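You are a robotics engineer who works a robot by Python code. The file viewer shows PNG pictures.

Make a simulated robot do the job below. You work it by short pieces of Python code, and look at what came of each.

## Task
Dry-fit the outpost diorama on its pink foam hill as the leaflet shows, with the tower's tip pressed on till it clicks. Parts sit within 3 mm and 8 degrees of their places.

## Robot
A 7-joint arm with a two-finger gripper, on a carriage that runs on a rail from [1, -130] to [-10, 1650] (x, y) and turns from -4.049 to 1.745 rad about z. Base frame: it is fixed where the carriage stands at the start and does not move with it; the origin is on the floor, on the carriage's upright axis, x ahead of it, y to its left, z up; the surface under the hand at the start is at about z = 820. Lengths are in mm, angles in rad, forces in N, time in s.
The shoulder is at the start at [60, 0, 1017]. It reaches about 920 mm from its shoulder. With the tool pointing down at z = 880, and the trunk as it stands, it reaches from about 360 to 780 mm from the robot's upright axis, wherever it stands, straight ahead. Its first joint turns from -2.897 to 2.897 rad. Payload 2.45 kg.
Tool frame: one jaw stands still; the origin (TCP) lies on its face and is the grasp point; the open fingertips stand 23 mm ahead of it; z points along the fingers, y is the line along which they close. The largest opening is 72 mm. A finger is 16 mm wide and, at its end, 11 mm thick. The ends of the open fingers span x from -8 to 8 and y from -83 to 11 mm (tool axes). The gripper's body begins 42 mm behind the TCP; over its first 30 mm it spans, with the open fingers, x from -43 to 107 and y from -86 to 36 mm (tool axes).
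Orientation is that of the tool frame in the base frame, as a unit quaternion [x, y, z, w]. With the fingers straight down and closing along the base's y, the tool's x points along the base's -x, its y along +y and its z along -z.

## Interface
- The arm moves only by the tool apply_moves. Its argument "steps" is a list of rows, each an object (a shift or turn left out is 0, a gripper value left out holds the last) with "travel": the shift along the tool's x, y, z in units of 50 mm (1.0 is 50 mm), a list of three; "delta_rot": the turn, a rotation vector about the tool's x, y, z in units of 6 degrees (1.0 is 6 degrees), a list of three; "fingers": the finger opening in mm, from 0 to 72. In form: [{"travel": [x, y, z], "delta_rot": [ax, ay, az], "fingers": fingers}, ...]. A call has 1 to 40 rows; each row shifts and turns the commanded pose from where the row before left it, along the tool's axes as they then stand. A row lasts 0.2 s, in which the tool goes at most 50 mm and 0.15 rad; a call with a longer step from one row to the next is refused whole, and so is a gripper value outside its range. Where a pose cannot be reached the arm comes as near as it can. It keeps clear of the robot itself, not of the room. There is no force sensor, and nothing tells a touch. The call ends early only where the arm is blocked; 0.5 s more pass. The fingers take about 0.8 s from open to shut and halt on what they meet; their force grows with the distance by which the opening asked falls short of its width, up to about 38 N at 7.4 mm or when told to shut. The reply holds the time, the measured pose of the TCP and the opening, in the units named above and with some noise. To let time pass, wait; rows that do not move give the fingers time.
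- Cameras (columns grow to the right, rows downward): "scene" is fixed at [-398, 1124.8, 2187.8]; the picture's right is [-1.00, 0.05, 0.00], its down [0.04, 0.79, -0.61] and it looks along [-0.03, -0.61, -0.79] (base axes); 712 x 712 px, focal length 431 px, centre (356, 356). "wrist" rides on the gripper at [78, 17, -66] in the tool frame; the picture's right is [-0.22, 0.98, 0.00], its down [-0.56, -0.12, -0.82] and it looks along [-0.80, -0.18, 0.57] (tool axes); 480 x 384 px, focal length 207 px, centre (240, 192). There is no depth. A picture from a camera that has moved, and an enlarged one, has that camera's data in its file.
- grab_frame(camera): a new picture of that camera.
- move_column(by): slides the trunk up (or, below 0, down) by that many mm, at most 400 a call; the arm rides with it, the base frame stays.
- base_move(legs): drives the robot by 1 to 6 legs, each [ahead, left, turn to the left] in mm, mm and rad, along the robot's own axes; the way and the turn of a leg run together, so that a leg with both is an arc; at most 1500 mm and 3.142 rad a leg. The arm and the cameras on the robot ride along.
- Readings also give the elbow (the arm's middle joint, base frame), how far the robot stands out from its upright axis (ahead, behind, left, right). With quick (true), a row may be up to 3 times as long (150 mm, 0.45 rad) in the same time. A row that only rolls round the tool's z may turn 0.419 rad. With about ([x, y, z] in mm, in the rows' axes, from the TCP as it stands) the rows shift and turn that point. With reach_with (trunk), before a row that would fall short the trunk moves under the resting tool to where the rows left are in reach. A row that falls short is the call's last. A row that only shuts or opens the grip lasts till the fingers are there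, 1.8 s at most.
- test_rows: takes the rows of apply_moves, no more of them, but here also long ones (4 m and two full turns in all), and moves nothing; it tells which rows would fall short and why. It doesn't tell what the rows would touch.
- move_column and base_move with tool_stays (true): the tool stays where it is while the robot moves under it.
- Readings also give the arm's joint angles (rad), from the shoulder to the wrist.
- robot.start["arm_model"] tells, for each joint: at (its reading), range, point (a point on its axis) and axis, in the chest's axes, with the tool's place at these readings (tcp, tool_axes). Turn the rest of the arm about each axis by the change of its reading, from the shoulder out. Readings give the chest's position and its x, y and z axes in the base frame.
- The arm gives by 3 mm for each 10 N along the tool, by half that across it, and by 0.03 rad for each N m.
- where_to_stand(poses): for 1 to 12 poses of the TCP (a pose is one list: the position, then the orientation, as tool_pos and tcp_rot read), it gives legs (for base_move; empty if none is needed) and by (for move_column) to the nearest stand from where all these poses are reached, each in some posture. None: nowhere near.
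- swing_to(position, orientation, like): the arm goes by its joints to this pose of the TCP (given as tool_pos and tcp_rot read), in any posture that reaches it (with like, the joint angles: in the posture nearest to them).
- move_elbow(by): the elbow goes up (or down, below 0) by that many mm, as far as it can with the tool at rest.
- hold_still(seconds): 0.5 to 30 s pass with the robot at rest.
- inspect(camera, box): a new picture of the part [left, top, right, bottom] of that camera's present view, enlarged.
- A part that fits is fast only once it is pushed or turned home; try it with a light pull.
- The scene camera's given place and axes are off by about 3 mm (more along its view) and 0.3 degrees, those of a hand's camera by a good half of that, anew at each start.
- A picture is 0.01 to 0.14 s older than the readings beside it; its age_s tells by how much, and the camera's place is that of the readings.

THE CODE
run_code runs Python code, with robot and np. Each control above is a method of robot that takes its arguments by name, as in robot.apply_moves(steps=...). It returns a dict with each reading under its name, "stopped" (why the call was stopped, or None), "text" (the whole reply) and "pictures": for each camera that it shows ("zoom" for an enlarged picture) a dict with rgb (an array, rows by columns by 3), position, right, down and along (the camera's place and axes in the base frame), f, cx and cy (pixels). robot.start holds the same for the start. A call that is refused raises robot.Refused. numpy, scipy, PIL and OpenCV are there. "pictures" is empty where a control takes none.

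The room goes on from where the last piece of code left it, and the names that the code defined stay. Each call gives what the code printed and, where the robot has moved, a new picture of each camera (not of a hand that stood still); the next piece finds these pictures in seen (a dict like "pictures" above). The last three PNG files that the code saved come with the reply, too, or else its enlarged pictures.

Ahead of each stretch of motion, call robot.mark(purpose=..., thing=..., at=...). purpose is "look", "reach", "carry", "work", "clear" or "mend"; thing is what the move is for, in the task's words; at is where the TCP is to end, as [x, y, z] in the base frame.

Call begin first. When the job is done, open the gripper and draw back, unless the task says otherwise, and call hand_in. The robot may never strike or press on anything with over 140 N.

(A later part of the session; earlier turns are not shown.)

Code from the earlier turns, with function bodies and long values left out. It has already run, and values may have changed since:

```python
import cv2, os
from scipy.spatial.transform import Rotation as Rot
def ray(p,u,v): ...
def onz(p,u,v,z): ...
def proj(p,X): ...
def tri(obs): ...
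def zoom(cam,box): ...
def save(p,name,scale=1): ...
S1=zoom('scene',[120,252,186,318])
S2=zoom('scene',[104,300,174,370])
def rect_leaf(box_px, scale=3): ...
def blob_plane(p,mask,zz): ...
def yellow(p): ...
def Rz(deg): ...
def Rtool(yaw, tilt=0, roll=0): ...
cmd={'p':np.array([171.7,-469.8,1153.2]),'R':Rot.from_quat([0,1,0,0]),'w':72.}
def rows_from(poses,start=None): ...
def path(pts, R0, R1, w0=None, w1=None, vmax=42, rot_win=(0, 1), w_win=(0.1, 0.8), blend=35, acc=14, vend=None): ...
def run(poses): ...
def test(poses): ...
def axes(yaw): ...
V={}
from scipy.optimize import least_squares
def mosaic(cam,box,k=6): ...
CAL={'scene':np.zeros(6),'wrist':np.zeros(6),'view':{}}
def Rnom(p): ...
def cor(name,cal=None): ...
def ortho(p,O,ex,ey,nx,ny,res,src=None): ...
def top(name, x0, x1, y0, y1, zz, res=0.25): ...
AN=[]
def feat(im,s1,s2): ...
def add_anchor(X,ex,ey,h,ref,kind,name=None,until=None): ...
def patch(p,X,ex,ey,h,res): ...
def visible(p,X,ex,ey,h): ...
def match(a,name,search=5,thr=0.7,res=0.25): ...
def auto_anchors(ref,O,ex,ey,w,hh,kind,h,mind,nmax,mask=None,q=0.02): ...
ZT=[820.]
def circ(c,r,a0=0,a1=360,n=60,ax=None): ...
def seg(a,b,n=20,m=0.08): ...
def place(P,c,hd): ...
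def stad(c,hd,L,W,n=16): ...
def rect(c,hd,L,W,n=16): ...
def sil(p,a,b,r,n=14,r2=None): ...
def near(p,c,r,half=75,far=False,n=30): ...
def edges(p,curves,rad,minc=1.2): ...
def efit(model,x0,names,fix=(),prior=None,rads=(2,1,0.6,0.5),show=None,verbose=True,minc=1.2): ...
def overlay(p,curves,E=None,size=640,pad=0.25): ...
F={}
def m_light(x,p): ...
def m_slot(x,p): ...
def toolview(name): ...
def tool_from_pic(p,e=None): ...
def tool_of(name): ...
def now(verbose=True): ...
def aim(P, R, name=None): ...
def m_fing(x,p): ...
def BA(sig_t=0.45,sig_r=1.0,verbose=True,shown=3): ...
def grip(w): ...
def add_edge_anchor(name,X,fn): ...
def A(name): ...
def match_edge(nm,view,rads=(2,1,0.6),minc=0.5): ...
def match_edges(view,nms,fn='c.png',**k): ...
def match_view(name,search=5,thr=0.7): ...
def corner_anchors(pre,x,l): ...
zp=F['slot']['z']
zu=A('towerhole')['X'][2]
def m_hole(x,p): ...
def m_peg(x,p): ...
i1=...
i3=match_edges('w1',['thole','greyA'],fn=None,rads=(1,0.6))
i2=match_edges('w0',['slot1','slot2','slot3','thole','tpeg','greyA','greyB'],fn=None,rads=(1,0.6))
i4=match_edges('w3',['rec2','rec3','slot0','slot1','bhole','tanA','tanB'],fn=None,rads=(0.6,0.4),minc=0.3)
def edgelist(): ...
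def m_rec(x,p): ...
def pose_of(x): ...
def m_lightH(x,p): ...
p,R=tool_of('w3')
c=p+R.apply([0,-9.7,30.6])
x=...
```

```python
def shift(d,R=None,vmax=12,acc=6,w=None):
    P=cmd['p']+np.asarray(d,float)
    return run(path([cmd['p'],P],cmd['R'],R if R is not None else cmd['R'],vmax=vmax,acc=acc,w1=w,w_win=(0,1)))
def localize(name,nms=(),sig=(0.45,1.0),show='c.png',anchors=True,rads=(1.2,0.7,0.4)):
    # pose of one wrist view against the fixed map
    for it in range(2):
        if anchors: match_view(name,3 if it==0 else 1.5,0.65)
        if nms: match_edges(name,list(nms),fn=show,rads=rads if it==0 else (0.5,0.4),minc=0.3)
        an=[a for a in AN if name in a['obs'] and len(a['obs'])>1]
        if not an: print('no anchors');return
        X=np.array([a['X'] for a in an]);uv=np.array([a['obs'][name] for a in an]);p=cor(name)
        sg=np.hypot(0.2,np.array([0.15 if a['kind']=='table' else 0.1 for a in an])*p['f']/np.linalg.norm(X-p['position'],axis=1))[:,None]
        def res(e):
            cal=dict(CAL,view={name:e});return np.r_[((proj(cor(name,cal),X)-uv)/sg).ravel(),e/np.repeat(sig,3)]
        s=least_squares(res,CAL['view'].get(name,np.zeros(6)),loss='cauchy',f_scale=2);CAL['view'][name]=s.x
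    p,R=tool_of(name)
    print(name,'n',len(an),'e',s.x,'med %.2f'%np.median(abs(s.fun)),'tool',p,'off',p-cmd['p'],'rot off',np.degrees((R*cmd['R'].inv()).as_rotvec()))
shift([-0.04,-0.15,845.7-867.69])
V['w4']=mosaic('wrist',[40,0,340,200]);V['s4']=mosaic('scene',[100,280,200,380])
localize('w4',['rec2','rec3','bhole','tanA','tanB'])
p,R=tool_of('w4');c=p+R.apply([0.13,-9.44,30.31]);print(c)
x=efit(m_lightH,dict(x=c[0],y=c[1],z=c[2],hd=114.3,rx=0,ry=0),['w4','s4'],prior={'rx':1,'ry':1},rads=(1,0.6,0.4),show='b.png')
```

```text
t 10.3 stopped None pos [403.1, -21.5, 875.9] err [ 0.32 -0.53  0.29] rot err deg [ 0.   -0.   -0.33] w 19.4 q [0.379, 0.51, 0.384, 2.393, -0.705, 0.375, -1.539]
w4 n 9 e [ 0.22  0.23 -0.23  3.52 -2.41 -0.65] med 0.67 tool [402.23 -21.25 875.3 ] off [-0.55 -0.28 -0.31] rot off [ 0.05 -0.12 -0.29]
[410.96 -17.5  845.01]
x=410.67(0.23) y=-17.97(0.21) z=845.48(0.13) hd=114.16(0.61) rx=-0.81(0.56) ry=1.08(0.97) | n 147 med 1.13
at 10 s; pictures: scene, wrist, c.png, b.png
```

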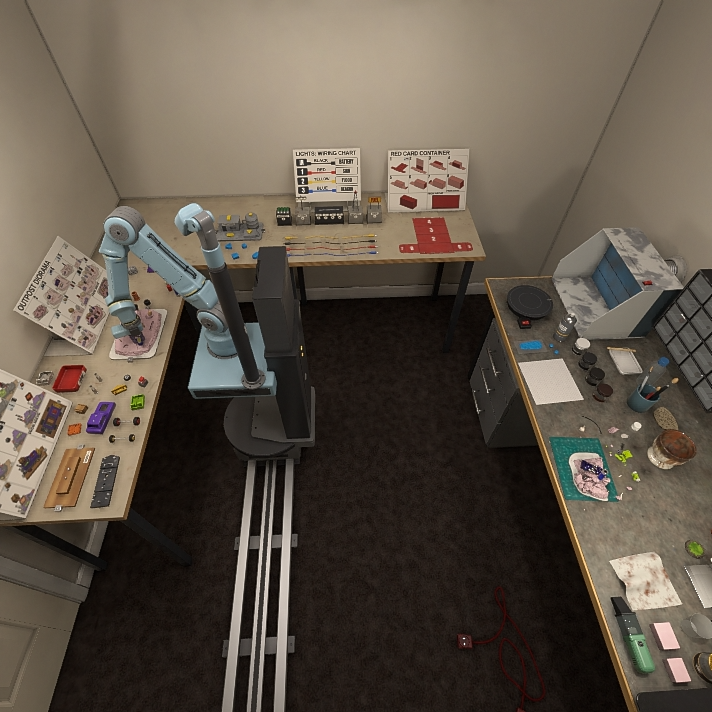

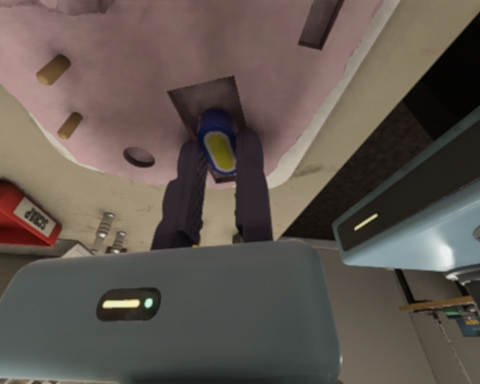

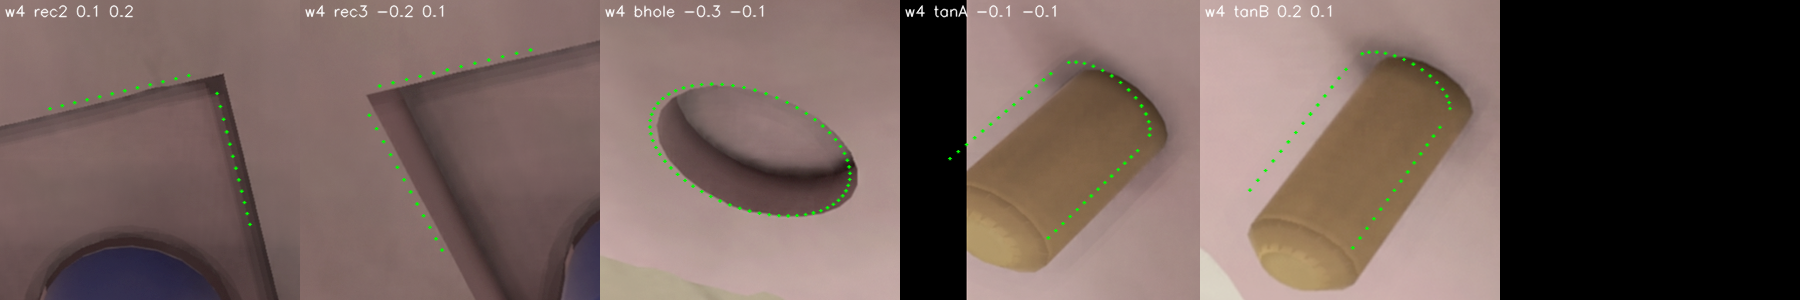

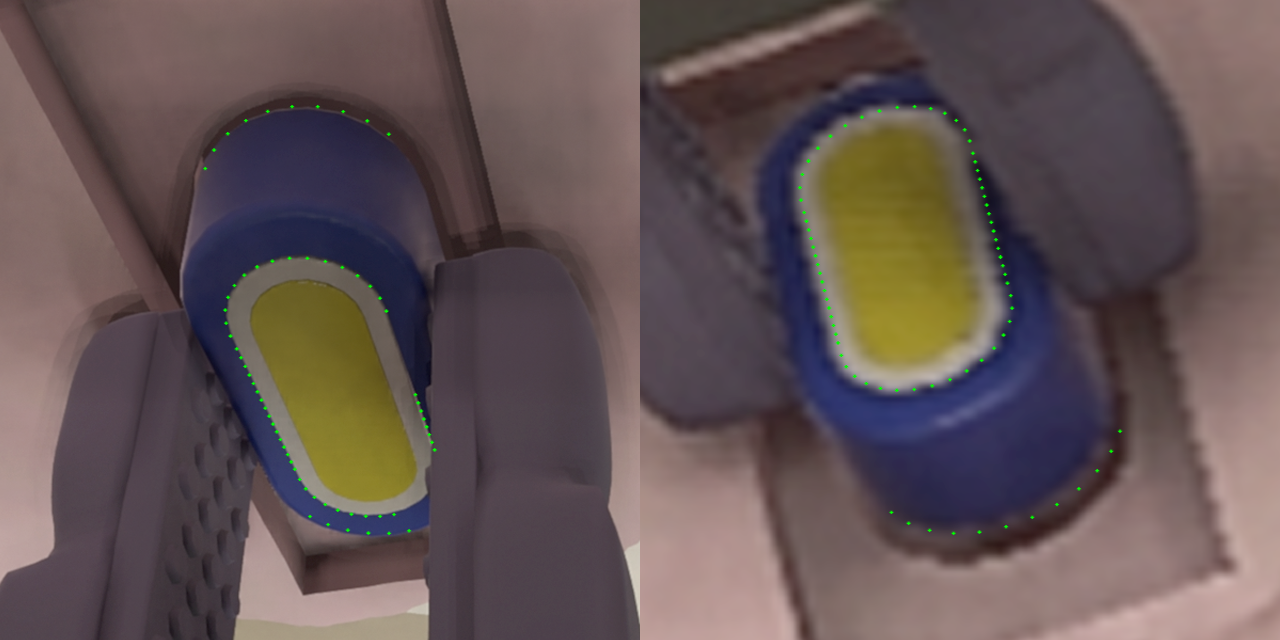

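```python
def localize(name,nms=(),sig=(0.6,2.0),show='c.png',anchors=True,rads=(2.2,1.2,0.6,0.4)):
    for it in range(3):
        if anchors: match_view(name,[4,2,1.5][it],0.65)
        if nms: match_edges(name,list(nms),fn=show,rads=[rads,(1.0,0.6,0.4),(0.5,0.35)][it],minc=0.3)
        an=[a for a in AN if name in a['obs'] and len(a['obs'])>1]
        if not an: print('no anchors');return
        X=np.array([a['X'] for a in an]);uv=np.array([a['obs'][name] for a in an]);p=cor(name)
        sg=np.hypot(0.2,np.array([0.15 if a['kind']=='table' else 0.1 for a in an])*p['f']/np.linalg.norm(X-p['position'],axis=1))[:,None]
        def res(e):
            cal=dict(CAL,view={name:e});return np.r_[((proj(cor(name,cal),X)-uv)/sg).ravel(),e/np.repeat(sig,3)]
        s=least_squares(res,CAL['view'].get(name,np.zeros(6)),loss='soft_l1',f_scale=2)
        s=least_squares(res,s.x,loss='cauchy',f_scale=2);CAL['view'][name]=s.x
    p,R=tool_of(name)
    print(name,'n',len(an),'e',s.x,'med %.2f'%np.median(abs(s.fun)),'tool',p,'off',p-cmd['p'],'rot off',np.degrees((R*cmd['R'].inv()).as_rotvec()))
V['w4']=mosaic('wrist',[0,0,480,260]);CAL['view'].pop('w4')
localize('w4',['rec2','rec3','bhole','tanA','tanB','slot0','slot1'])
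p,R=tool_of('w4');c=p+R.apply([0.13,-9.44,30.31]);print(c)
x=efit(m_lightH,dict(x=c[0],y=c[1],z=c[2],hd=114.3,rx=0,ry=0),['w4','s4'],prior={'rx':1,'ry':1},rads=(1,0.6,0.4),show='b.png')
```

```text
w4 n 19 e [ 0.93 -0.16  0.3   2.44 -1.82  0.14] med 0.34 tool [402.83 -21.72 875.76] off [ 0.05 -0.75  0.15] rot off [-0.01 -0.09 -0.25]
[411.55 -18.   845.46]
x=411.45(0.17) y=-18.03(0.14) z=845.43(0.10) hd=114.09(0.40) rx=-0.62(0.39) ry=0.16(0.71) | n 145 med 0.33
at 10 s; pictures: c.png, b.png
```

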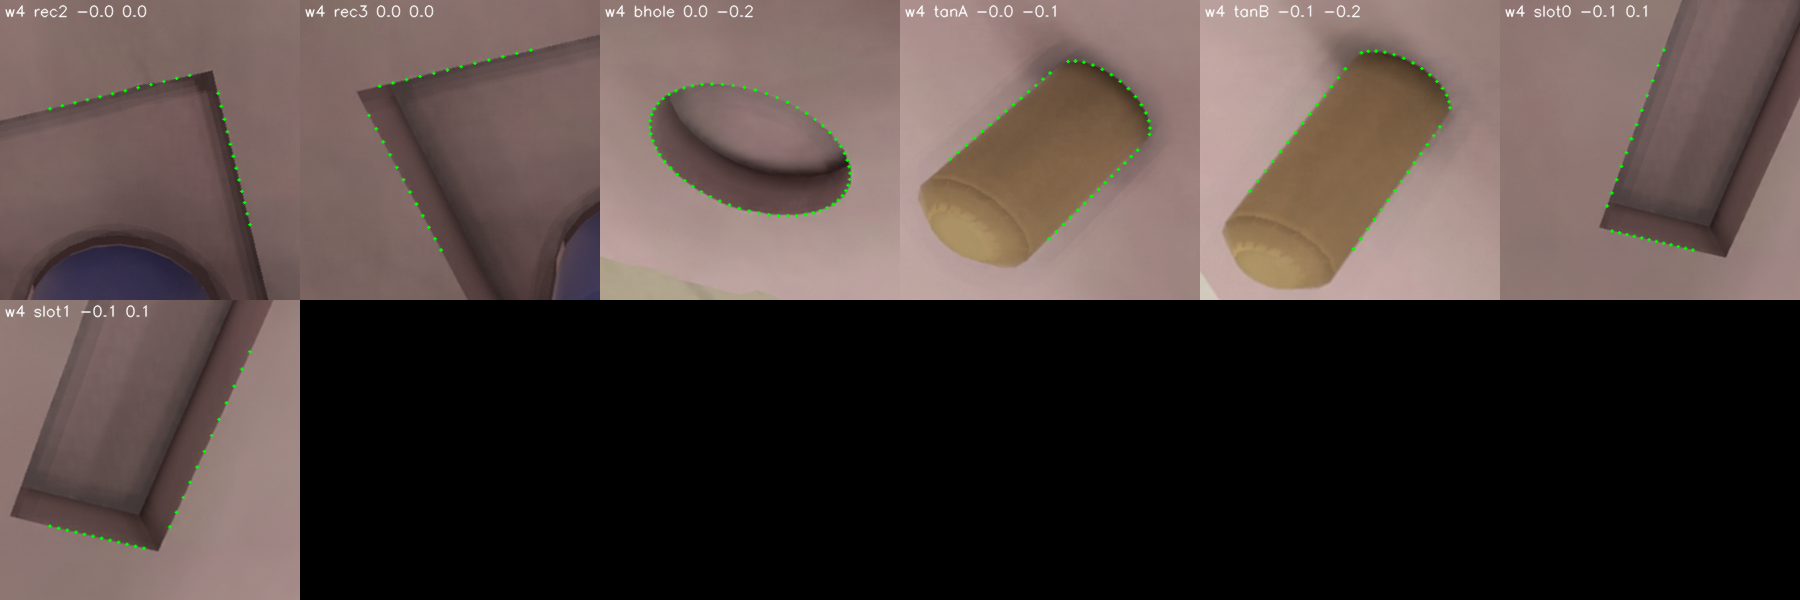

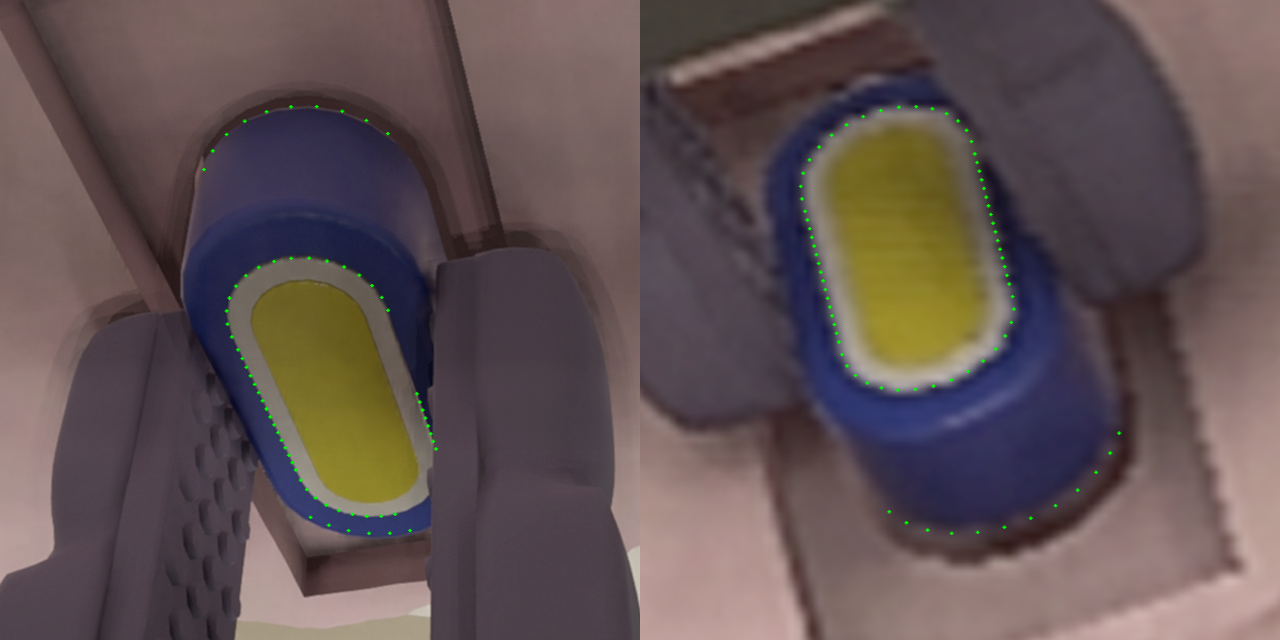

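```python
p0=cmd['p'];r=run([(p0+[-0.1,0.9,-0.6],cmd['R']*Rot.from_euler('z',-0.2,degrees=True)),(p0+[-0.1,1.0,-2.3],cmd['R']*Rot.from_euler('z',-0.2,degrees=True))])
V['w5']=mosaic('wrist',[0,0,400,220]);V['s5']=mosaic('scene',[100,280,200,380])
localize('w5',['rec2','rec3','bhole','tanA','tanB','slot0','slot1'])
p,R=tool_of('w5');c=p+R.apply([0.13,-9.44,30.31]);print(c)
x=efit(m_lightH,dict(x=c[0],y=c[1],z=c[2],hd=114.3,rx=0,ry=0),['w5','s5'],prior={'rx':1,'ry':1},rads=(1,0.6,0.4),show='b.png')
```

```text
t 11.0 stopped None pos [403.4, -21.8, 873.5] err [ 0.72 -1.83  0.19] rot err deg [-0.25  0.03  0.07] w 19.4 q [0.372, 0.515, 0.379, 2.395, -0.714, 0.37, -1.538]
w5 n 22 e [ 0.98  0.24 -0.11  0.59 -0.34 -0.38] med 0.42 tool [402.93 -21.01 873.92] off [ 0.25 -1.04  0.61] rot off [-0.04 -0.07  0.09]
[411.61 -17.22 843.62]
x=411.54(0.20) y=-16.92(0.20) z=843.41(0.12) hd=114.93(0.55) rx=-0.22(0.54) ry=0.07(0.83) | n 147 med 0.71
at 11 s; pictures: scene, wrist, c.png, b.png
```

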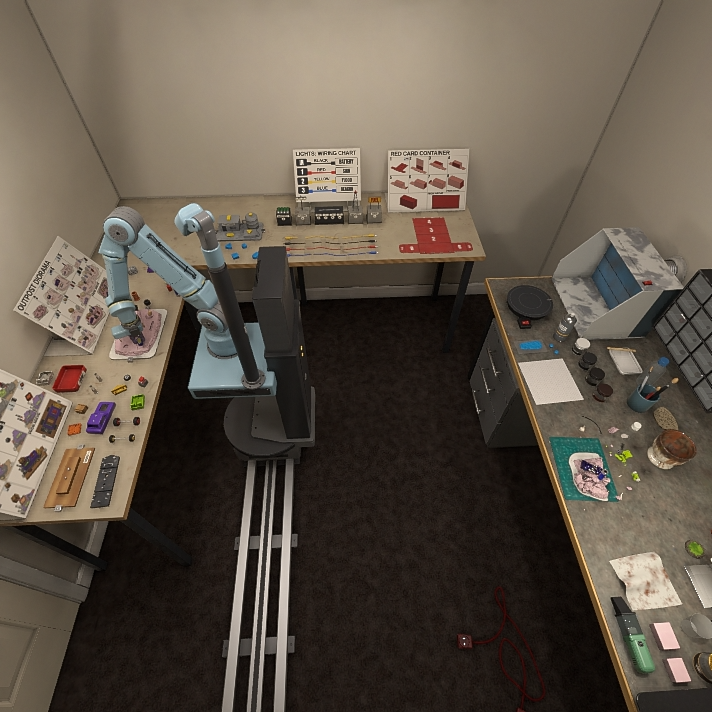

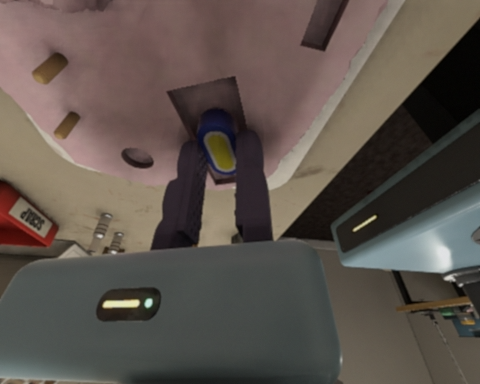

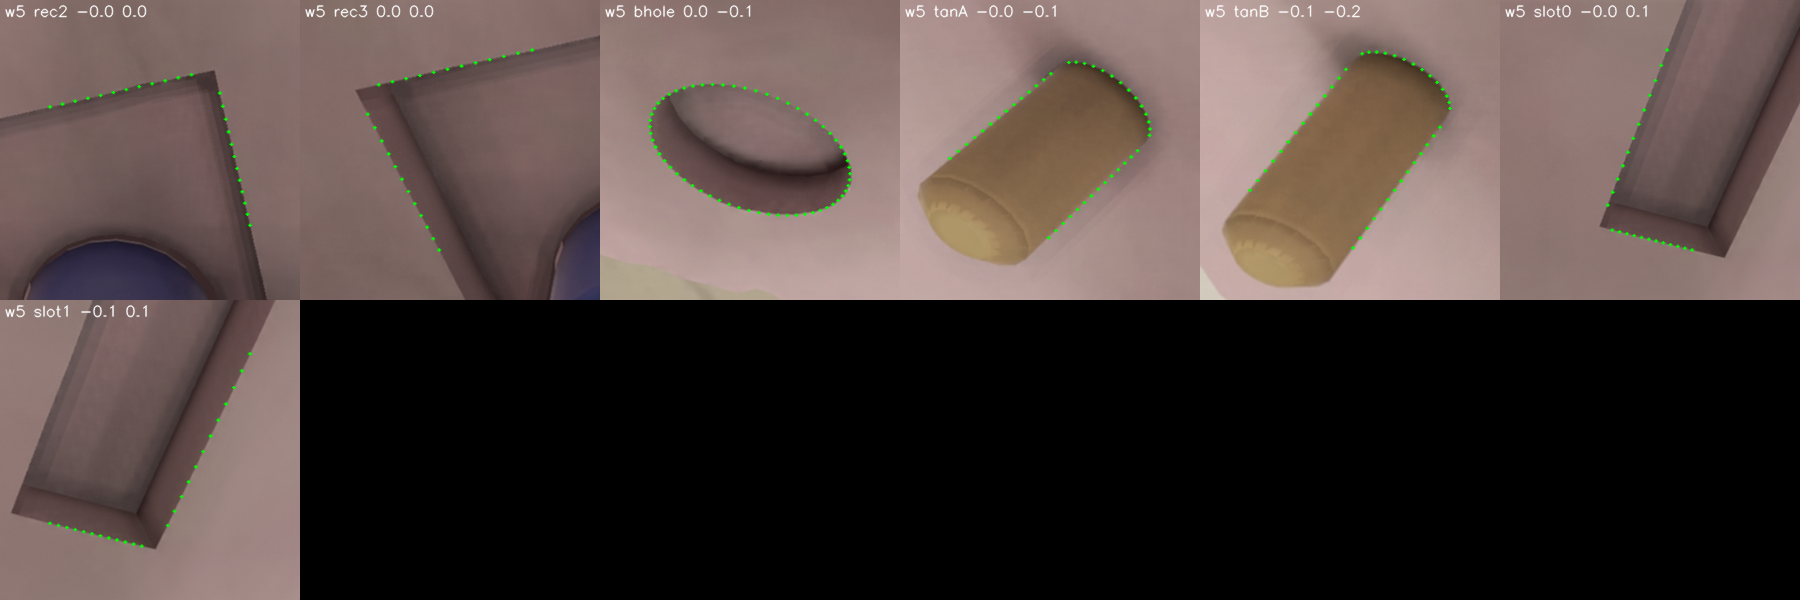

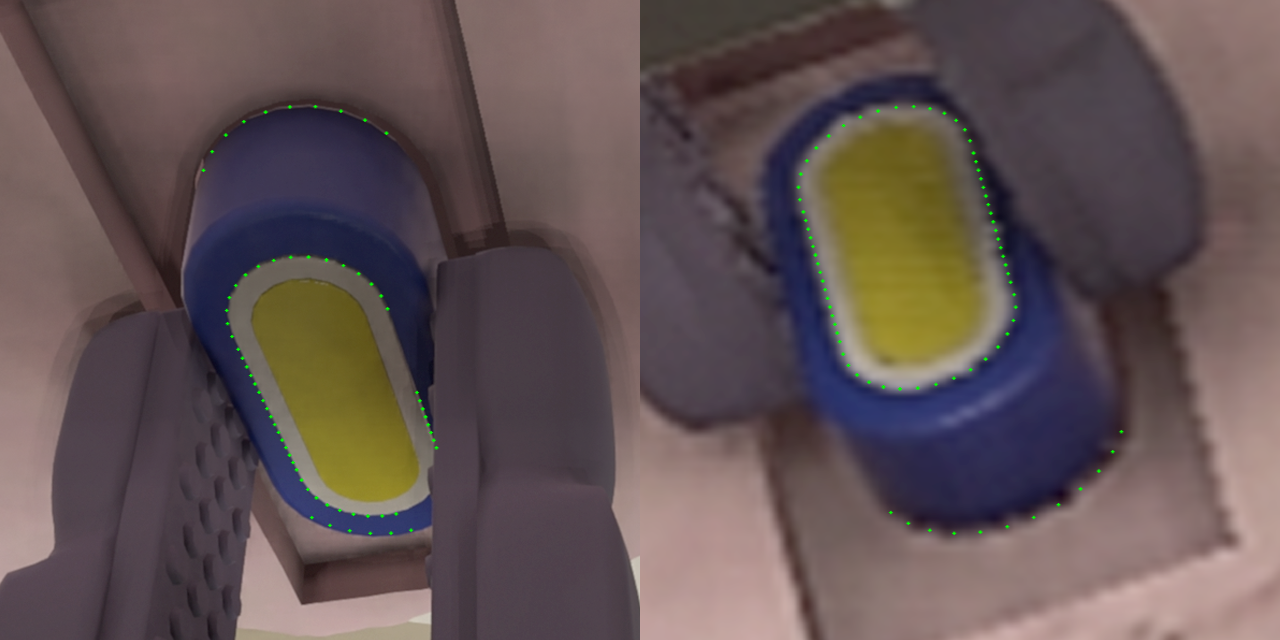

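```python
robot.mark(purpose='clear',thing='blue and yellow light (leaflet step 2)',at=(cmd['p']+[0,0,-0.6]).tolist())
P=cmd['p']+[0,0,-0.7]
r=run([(P,cmd['R']),(P,cmd['R'],25),(P,cmd['R'],25)])
V['w6']=mosaic('wrist',[0,0,400,220]);V['s6']=mosaic('scene',[100,280,200,380])
localize('w6',['rec2','rec3','bhole','tanA','tanB','slot0','slot1'],show=None)
m=lambda x,p:[pose_of(x)[1].apply(q)+pose_of(x)[0] for q in stad([0,0,13.45],0,31.1,13.2)]
x=efit(m,dict(x=411.4,y=-17,z=838,hd=114.3,rx=0,ry=0),['w6','s6'],prior={'rx':2,'ry':2},rads=(1,0.6,0.4),show='b.png')
```

```text
t 11.9 stopped None pos [403.6, -21.1, 871.9] err [ 0.92 -1.13 -0.71] rot err deg [-0.25  0.03  0.07] w 25.0 q [0.37, 0.517, 0.375, 2.395, -0.716, 0.367, -1.534]
w6 n 20 e [-0.57 -0.6  -0.22  0.78 -1.99  0.7 ] med 0.53 tool [402.57 -21.19 873.07] off [-0.11 -1.22  0.46] rot off [-0.07 -0.04  0.08]
x=409.56(0.24) y=-15.73(0.31) z=836.61(0.20) hd=115.53(0.81) rx=-0.30(0.85) ry=9.66(1.07) | n 114 med 1.13
at 12 s; pictures: scene, wrist, b.png
```

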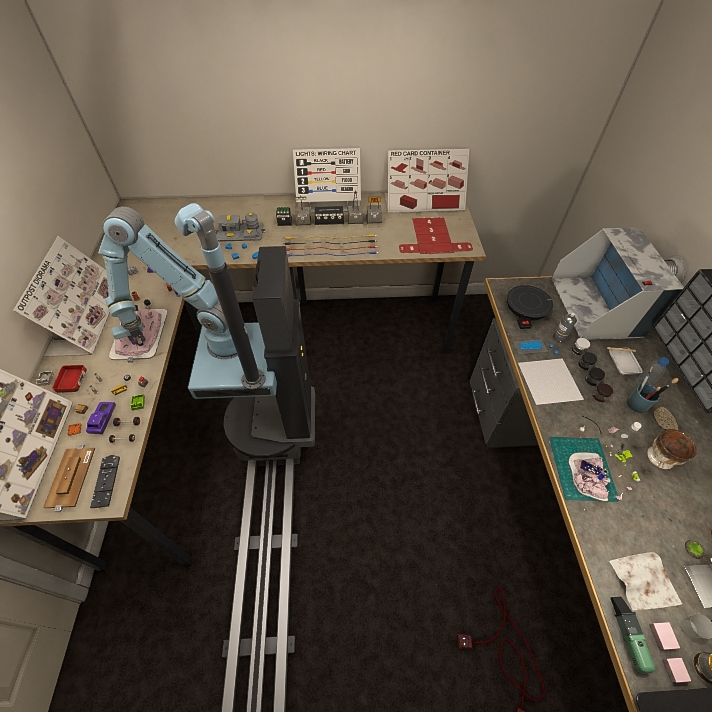

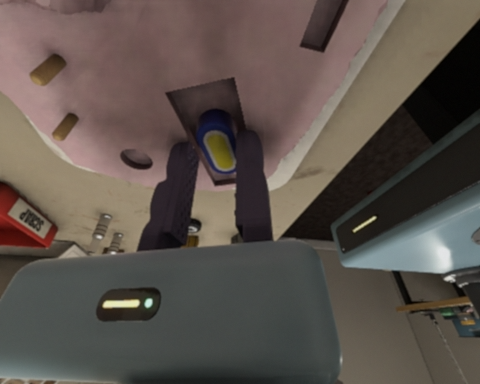

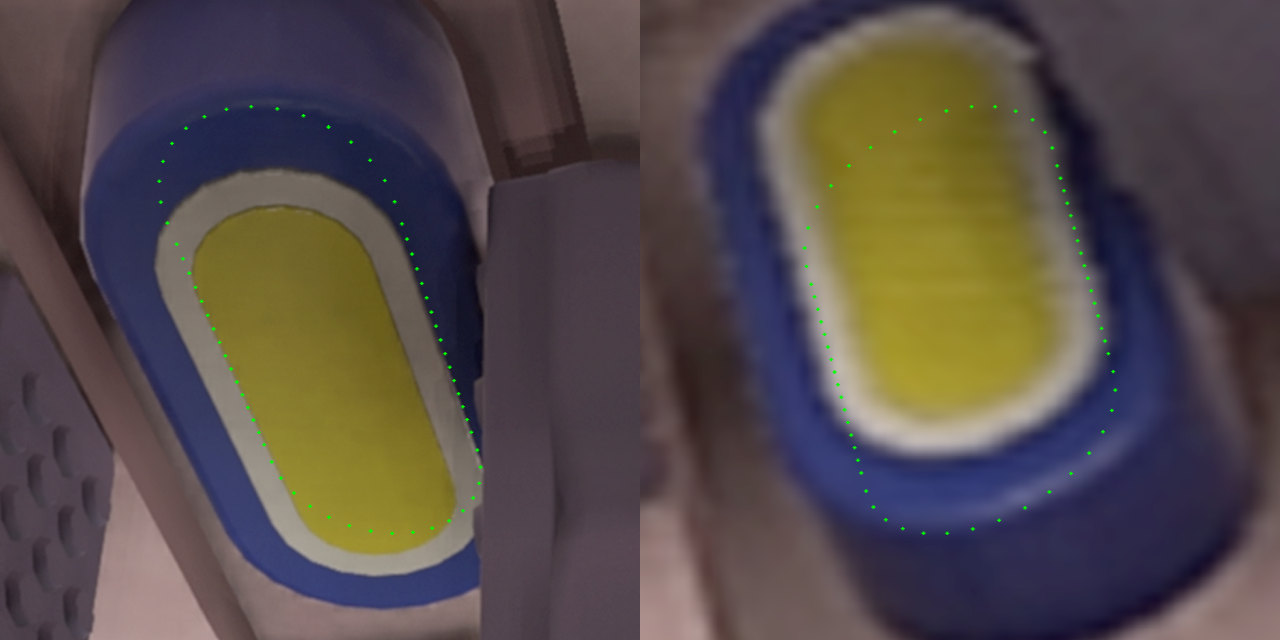

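```python
x=efit(m_lightH,dict(x=411.4,y=-17,z=842.6,hd=114.3,rx=0,ry=0),['w6','s6'],prior={'rx':3,'ry':3},rads=(1.5,1,0.6,0.4),show='b.png')
p,R=tool_of('w6');print(R.inv().apply(pose_of(x)[0]-p))
```

```text
x=411.81(0.19) y=-16.89(0.19) z=842.02(0.12) hd=114.86(0.43) rx=0.17(0.51) ry=-1.88(0.80) | n 147 med 0.40
[ -0.11 -10.19  31.04]
at 12 s; pictures: b.png
```

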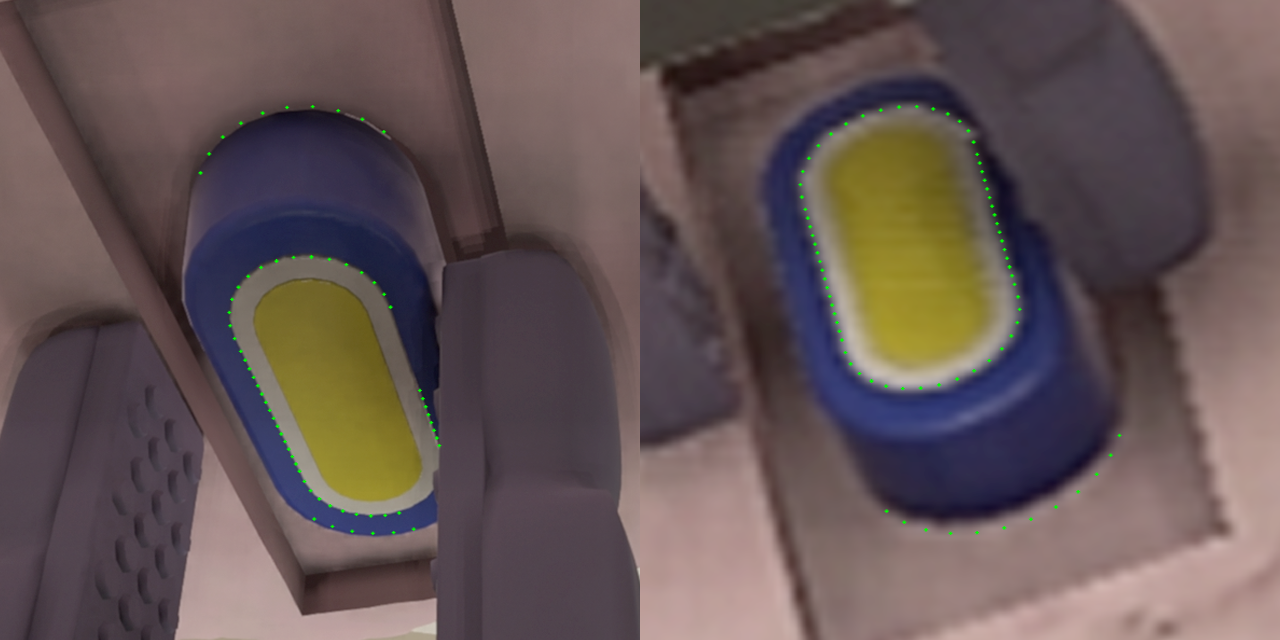

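```python
xh,yh=axes(294.3)
P=cmd['p']+yh*2.0+[0,0,0.7]
r=run([(P,cmd['R']),(P+[0,0,1.5],cmd['R'])])
V['w7']=mosaic('wrist',[0,0,400,220]);V['s7']=mosaic('scene',[100,280,200,380])
localize('w7',['rec2','rec3','bhole','tanA','tanB','slot0','slot1'],show=None)
for z0 in(838,842):
    x=efit(m,dict(x=411.4,y=-17,z=z0,hd=114.3,rx=0,ry=0),['w7','s7'],prior={'rx':2,'ry':2},rads=(1.5,1,0.6,0.4),show='b%d.png'%z0)
```

```text
t 12.7 stopped None pos [400.6, -20.1, 875.9] err [-0.26  0.69  1.09] rot err deg [-0.25  0.03  0.07] w 25.0 q [0.375, 0.506, 0.38, 2.403, -0.71, 0.368, -1.538]
w7 n 17 e [ 0.82 -1.19 -1.09  2.25 -0.13  1.04] med 0.38 tool [399.71 -21.12 875.64] off [-1.14 -0.33  0.83] rot off [-0.03 -0.09  0.08]
x=411.27(0.19) y=-17.23(0.17) z=838.24(0.12) hd=114.22(0.38) rx=-0.92(0.48) ry=1.25(0.80) | n 134 med 0.37
x=409.18(0.17) y=-17.99(0.20) z=841.32(0.16) hd=114.22(0.54) rx=-2.97(0.55) ry=6.33(0.77) | n 121 med 0.82
at 13 s; pictures: scene, wrist, b838.png, b842.png
```

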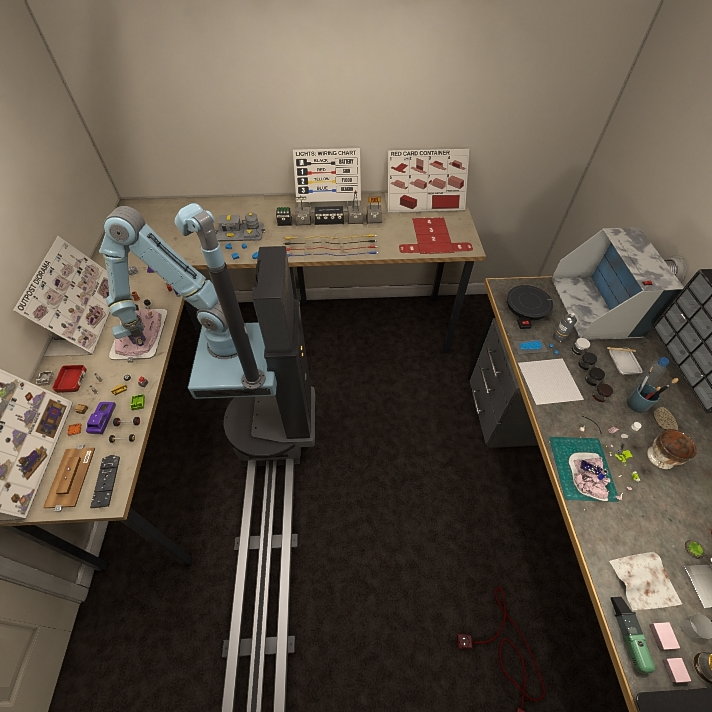

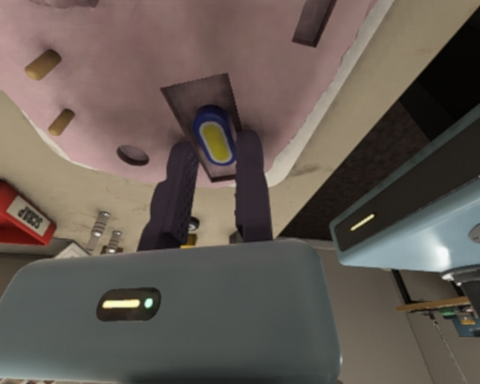

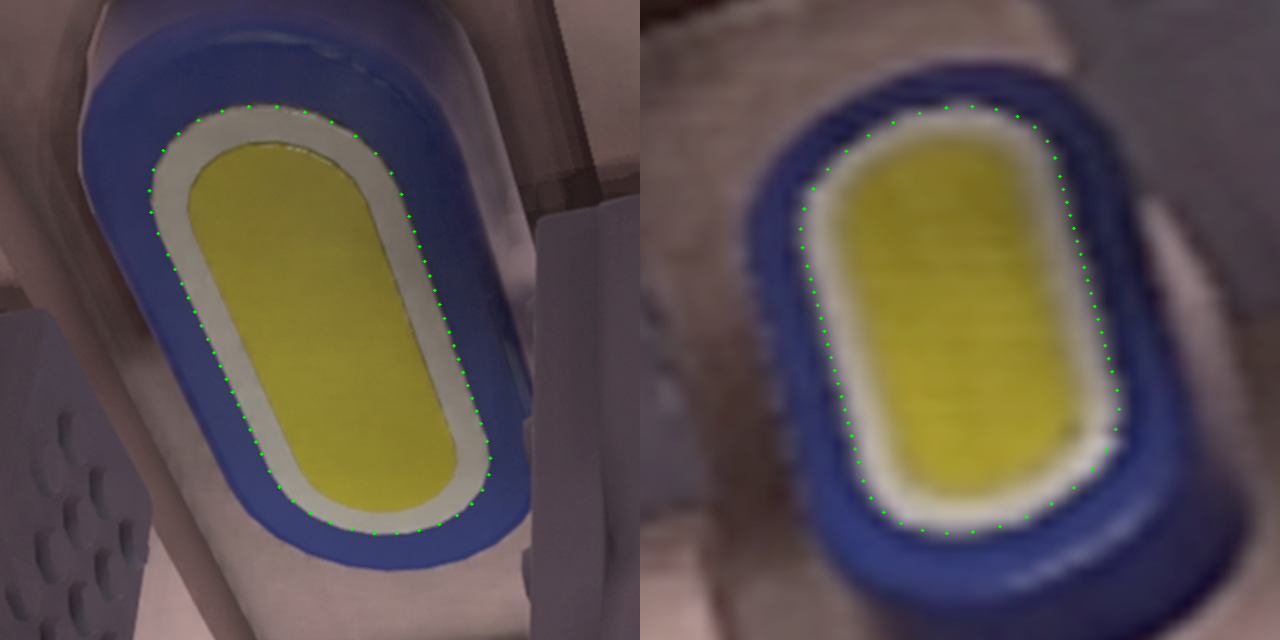

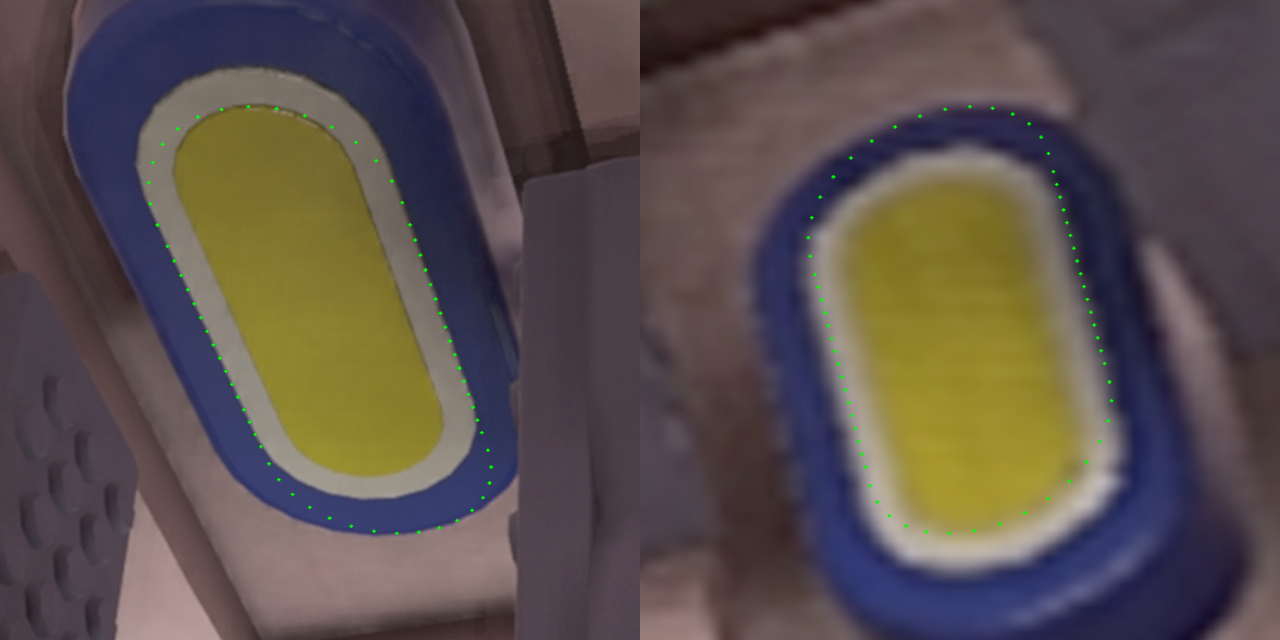

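```python
BA(sig_t=0.6,sig_r=1.5)
def fromS(S,u,v,k=1.5): return (np.array([u,v])/k-[S['cx'],S['cy']])/S['f']*V['s0']['f']+[V['s0']['cx'],V['s0']['cy']]
for k,a in {'fl':(445,338),'fr':(552,330),'rr':(587,183)}.items(): print(k,onz(cor('s0'),*fromS(S1,*a),ZT[0]))
def crop(name,X,half,size=800,gam=0.75,grid=True):
    p=cor(name) if isinstance(name,str) else name;c=proj(p,X);h=half*p['f']/np.linalg.norm(np.asarray(X)-p['position']);k=size/(2*h)
    A_=np.float32([[k,0,size/2-k*c[0]+0.5*k-0.5],[0,k,size/2-k*c[1]+0.5*k-0.5]]);im=cv2.warpAffine(p['rgb'],A_,(size,size),flags=cv2.INTER_CUBIC)
    return dict(p,rgb=np.ascontiguousarray((255*(im/255.)**gam).astype(np.uint8)),f=p['f']*k,cx=size/2+k*(p['cx']-c[0]),cy=size/2+k*(p['cy']-c[1]))
c1=crop('s0',[488,-500,830],40);c2=crop('w1',[488,-475,828],40)
save(np.hstack([c1['rgb'],c2['rgb']]),'a.png')
```

```text
cost 275 n 1256 scene [-0.39 -2.52 -0.41 -0.16  2.34 -3.77] wrist [ 1.45  0.07 -0.53 -0.05  0.07 -0.9 ] zt 821.35
  w5 22 med px 0.20 p90 0.38 [ 0.59  0.53  0.02  0.01 -0.04 -0.46]
  w6 20 med px 0.16 p90 0.46 [-0.95 -0.33 -0.1   0.5  -1.73  0.69]
  w7 17 med px 0.21 p90 0.38 [ 0.46 -0.87 -0.92  1.36  0.49  0.82]
fl [ 501.   -462.64  821.35]
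fr [ 470.93 -464.82  821.35]
rr [ 475.95 -529.56  821.35]
at 13 s; pictures: a.png
```

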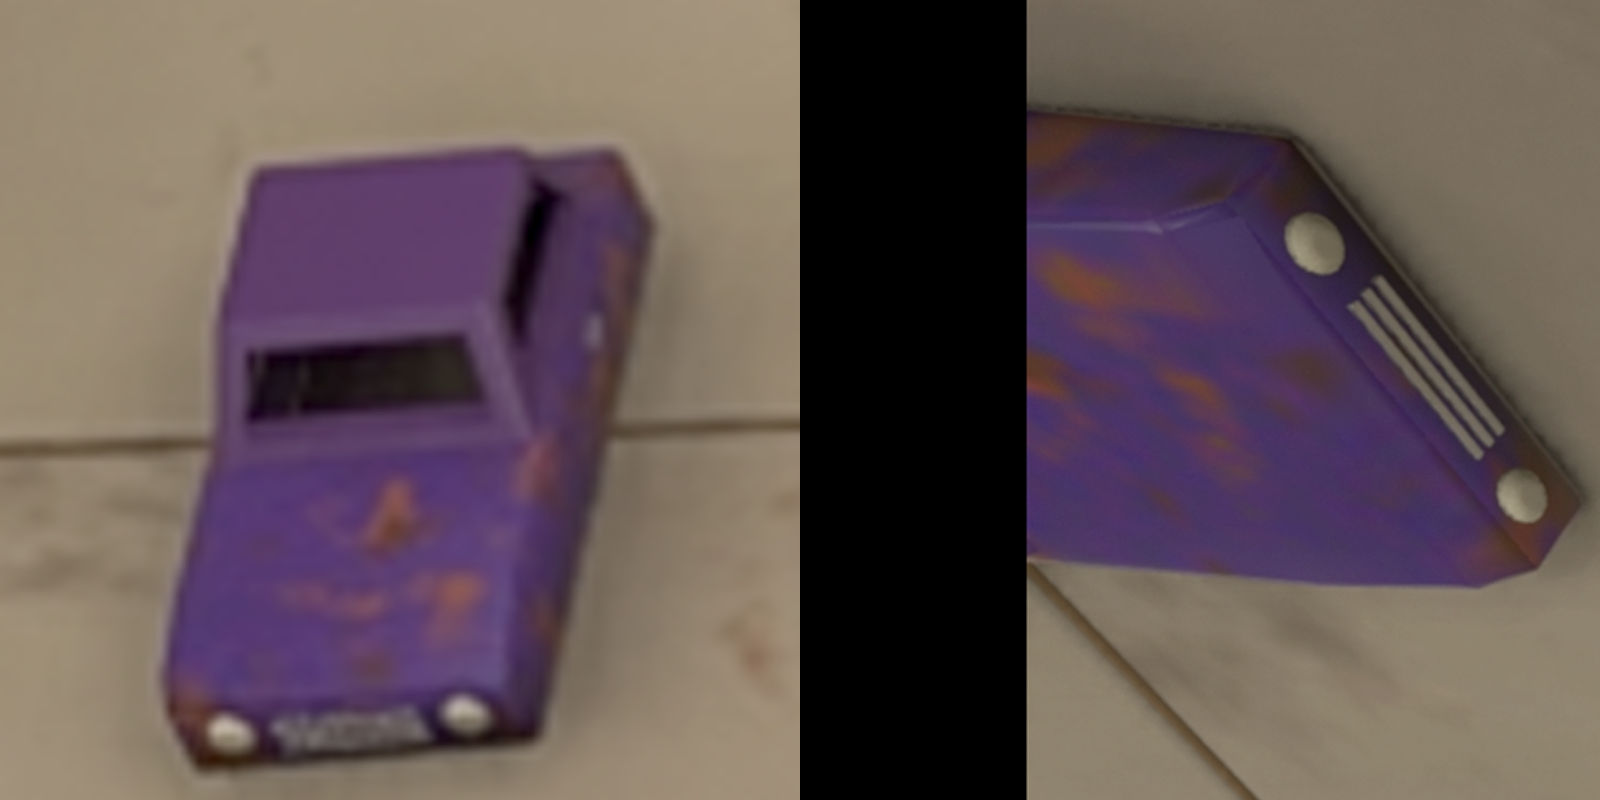

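```python
for k,(a,b) in {'front_bot_r':((541,737),(1292-800,137)),'front_bot_l':((198,769),(1582-800,503)),'front_top_l':((166,698),(1537-800,569)),'hood_r':((505,648),(1165-800,231)),'lampR':((466,714),(1315-800,244))}.items():
    X,e=tri([(c1,*a),(c2,*b)]);print(k,X,np.array(e))
print('rear bottom',onz(c1,655,224,ZT[0]))
for zz in(830,832,834,836): print(zz,onz(c1,615,150,zz))
for zz in(840,842,844,846): print(zz,onz(c1,525,150,zz),onz(c1,255,170,zz),onz(c1,487,300,zz))
yaw=274.3;xh,yh=axes(yaw);cc=np.array([488.6,-498.7,0])
H=cc+yh*18+[0,0,892]
p0=cmd['p']
ps=path([p0,[p0[0],p0[1],935],[H[0],H[1],935],H],cmd['R'],Rtool(yaw),w1=46,blend=[45,35],rot_win=(0.1,0.9),w_win=(0.1,1))
print(len(ps));test(ps+[(H-[0,0,45],Rtool(yaw))])
```

```text
front_bot_r [ 468.85 -461.75  823.55] [0.24 0.24]
front_bot_l [ 499.11 -460.87  821.91] [0.11 0.11]
front_top_l [ 498.49 -460.11  829.96] [0.7 0.7]
hood_r [ 469.14 -463.3   832.9 ] [0.15 0.15]
lampR [ 474.52 -462.05  826.33] [0.09 0.09]
rear bottom [ 476.52 -533.44  821.35]
830 [ 476.93 -533.27  830.  ]
832 [ 475.64 -530.84  832.  ]
834 [ 474.35 -528.4   834.  ]
836 [ 473.07 -525.96  836.  ]
840 [ 478.48 -521.43  840.  ] [ 501.76 -519.7   840.  ] [ 477.03 -501.19  840.  ]
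842 [ 477.18 -518.99  842.  ] [ 500.43 -517.26  842.  ] [ 475.73 -498.78  842.  ]
844 [ 475.88 -516.55  844.  ] [ 499.09 -514.83  844.  ] [ 474.43 -496.38  844.  ]
846 [ 474.58 -514.11  846.  ] [ 497.76 -512.39  846.  ] [ 473.14 -493.97  846.  ]
17
every row is in reach
at 13 s; pictures: scene, wrist
```

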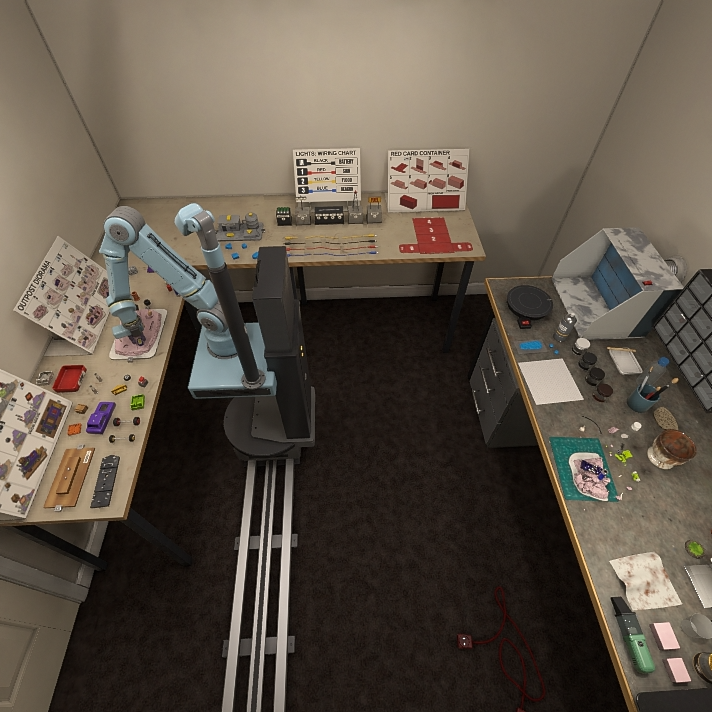

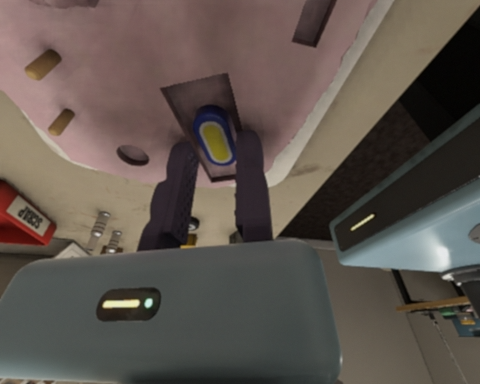

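```python
robot.mark(purpose='reach',thing='purple car (leaflet step 3)',at=[H[0],H[1],851])
r=run(ps)
V['w8']=mosaic('wrist',[0,0,480,260]);save(V['w8'],'a.png',0.6)
V['s8']=mosaic('scene',[90,225,200,335]);save(V['s8'],'b.png',1.6)
localize('w8')
```

```text
t 16.4 stopped None pos [470.8, -499.4, 891.3] err [ 0.15  0.65 -0.7 ] rot err deg [-0.16 -0.01 -0.25] w 45.9 q [1.068, 0.988, 0.377, 1.187, -0.702, 1.21, -2.634]
w8 n 28 e [-0.62  0.24  0.02  0.7  -0.89  0.37] med 0.40 tool [ 469.63 -499.29  893.62] off [-1.02  0.76  1.62] rot off [-0.22 -0.02 -0.16]
at 16 s; pictures: scene, wrist, a.png, b.png
```

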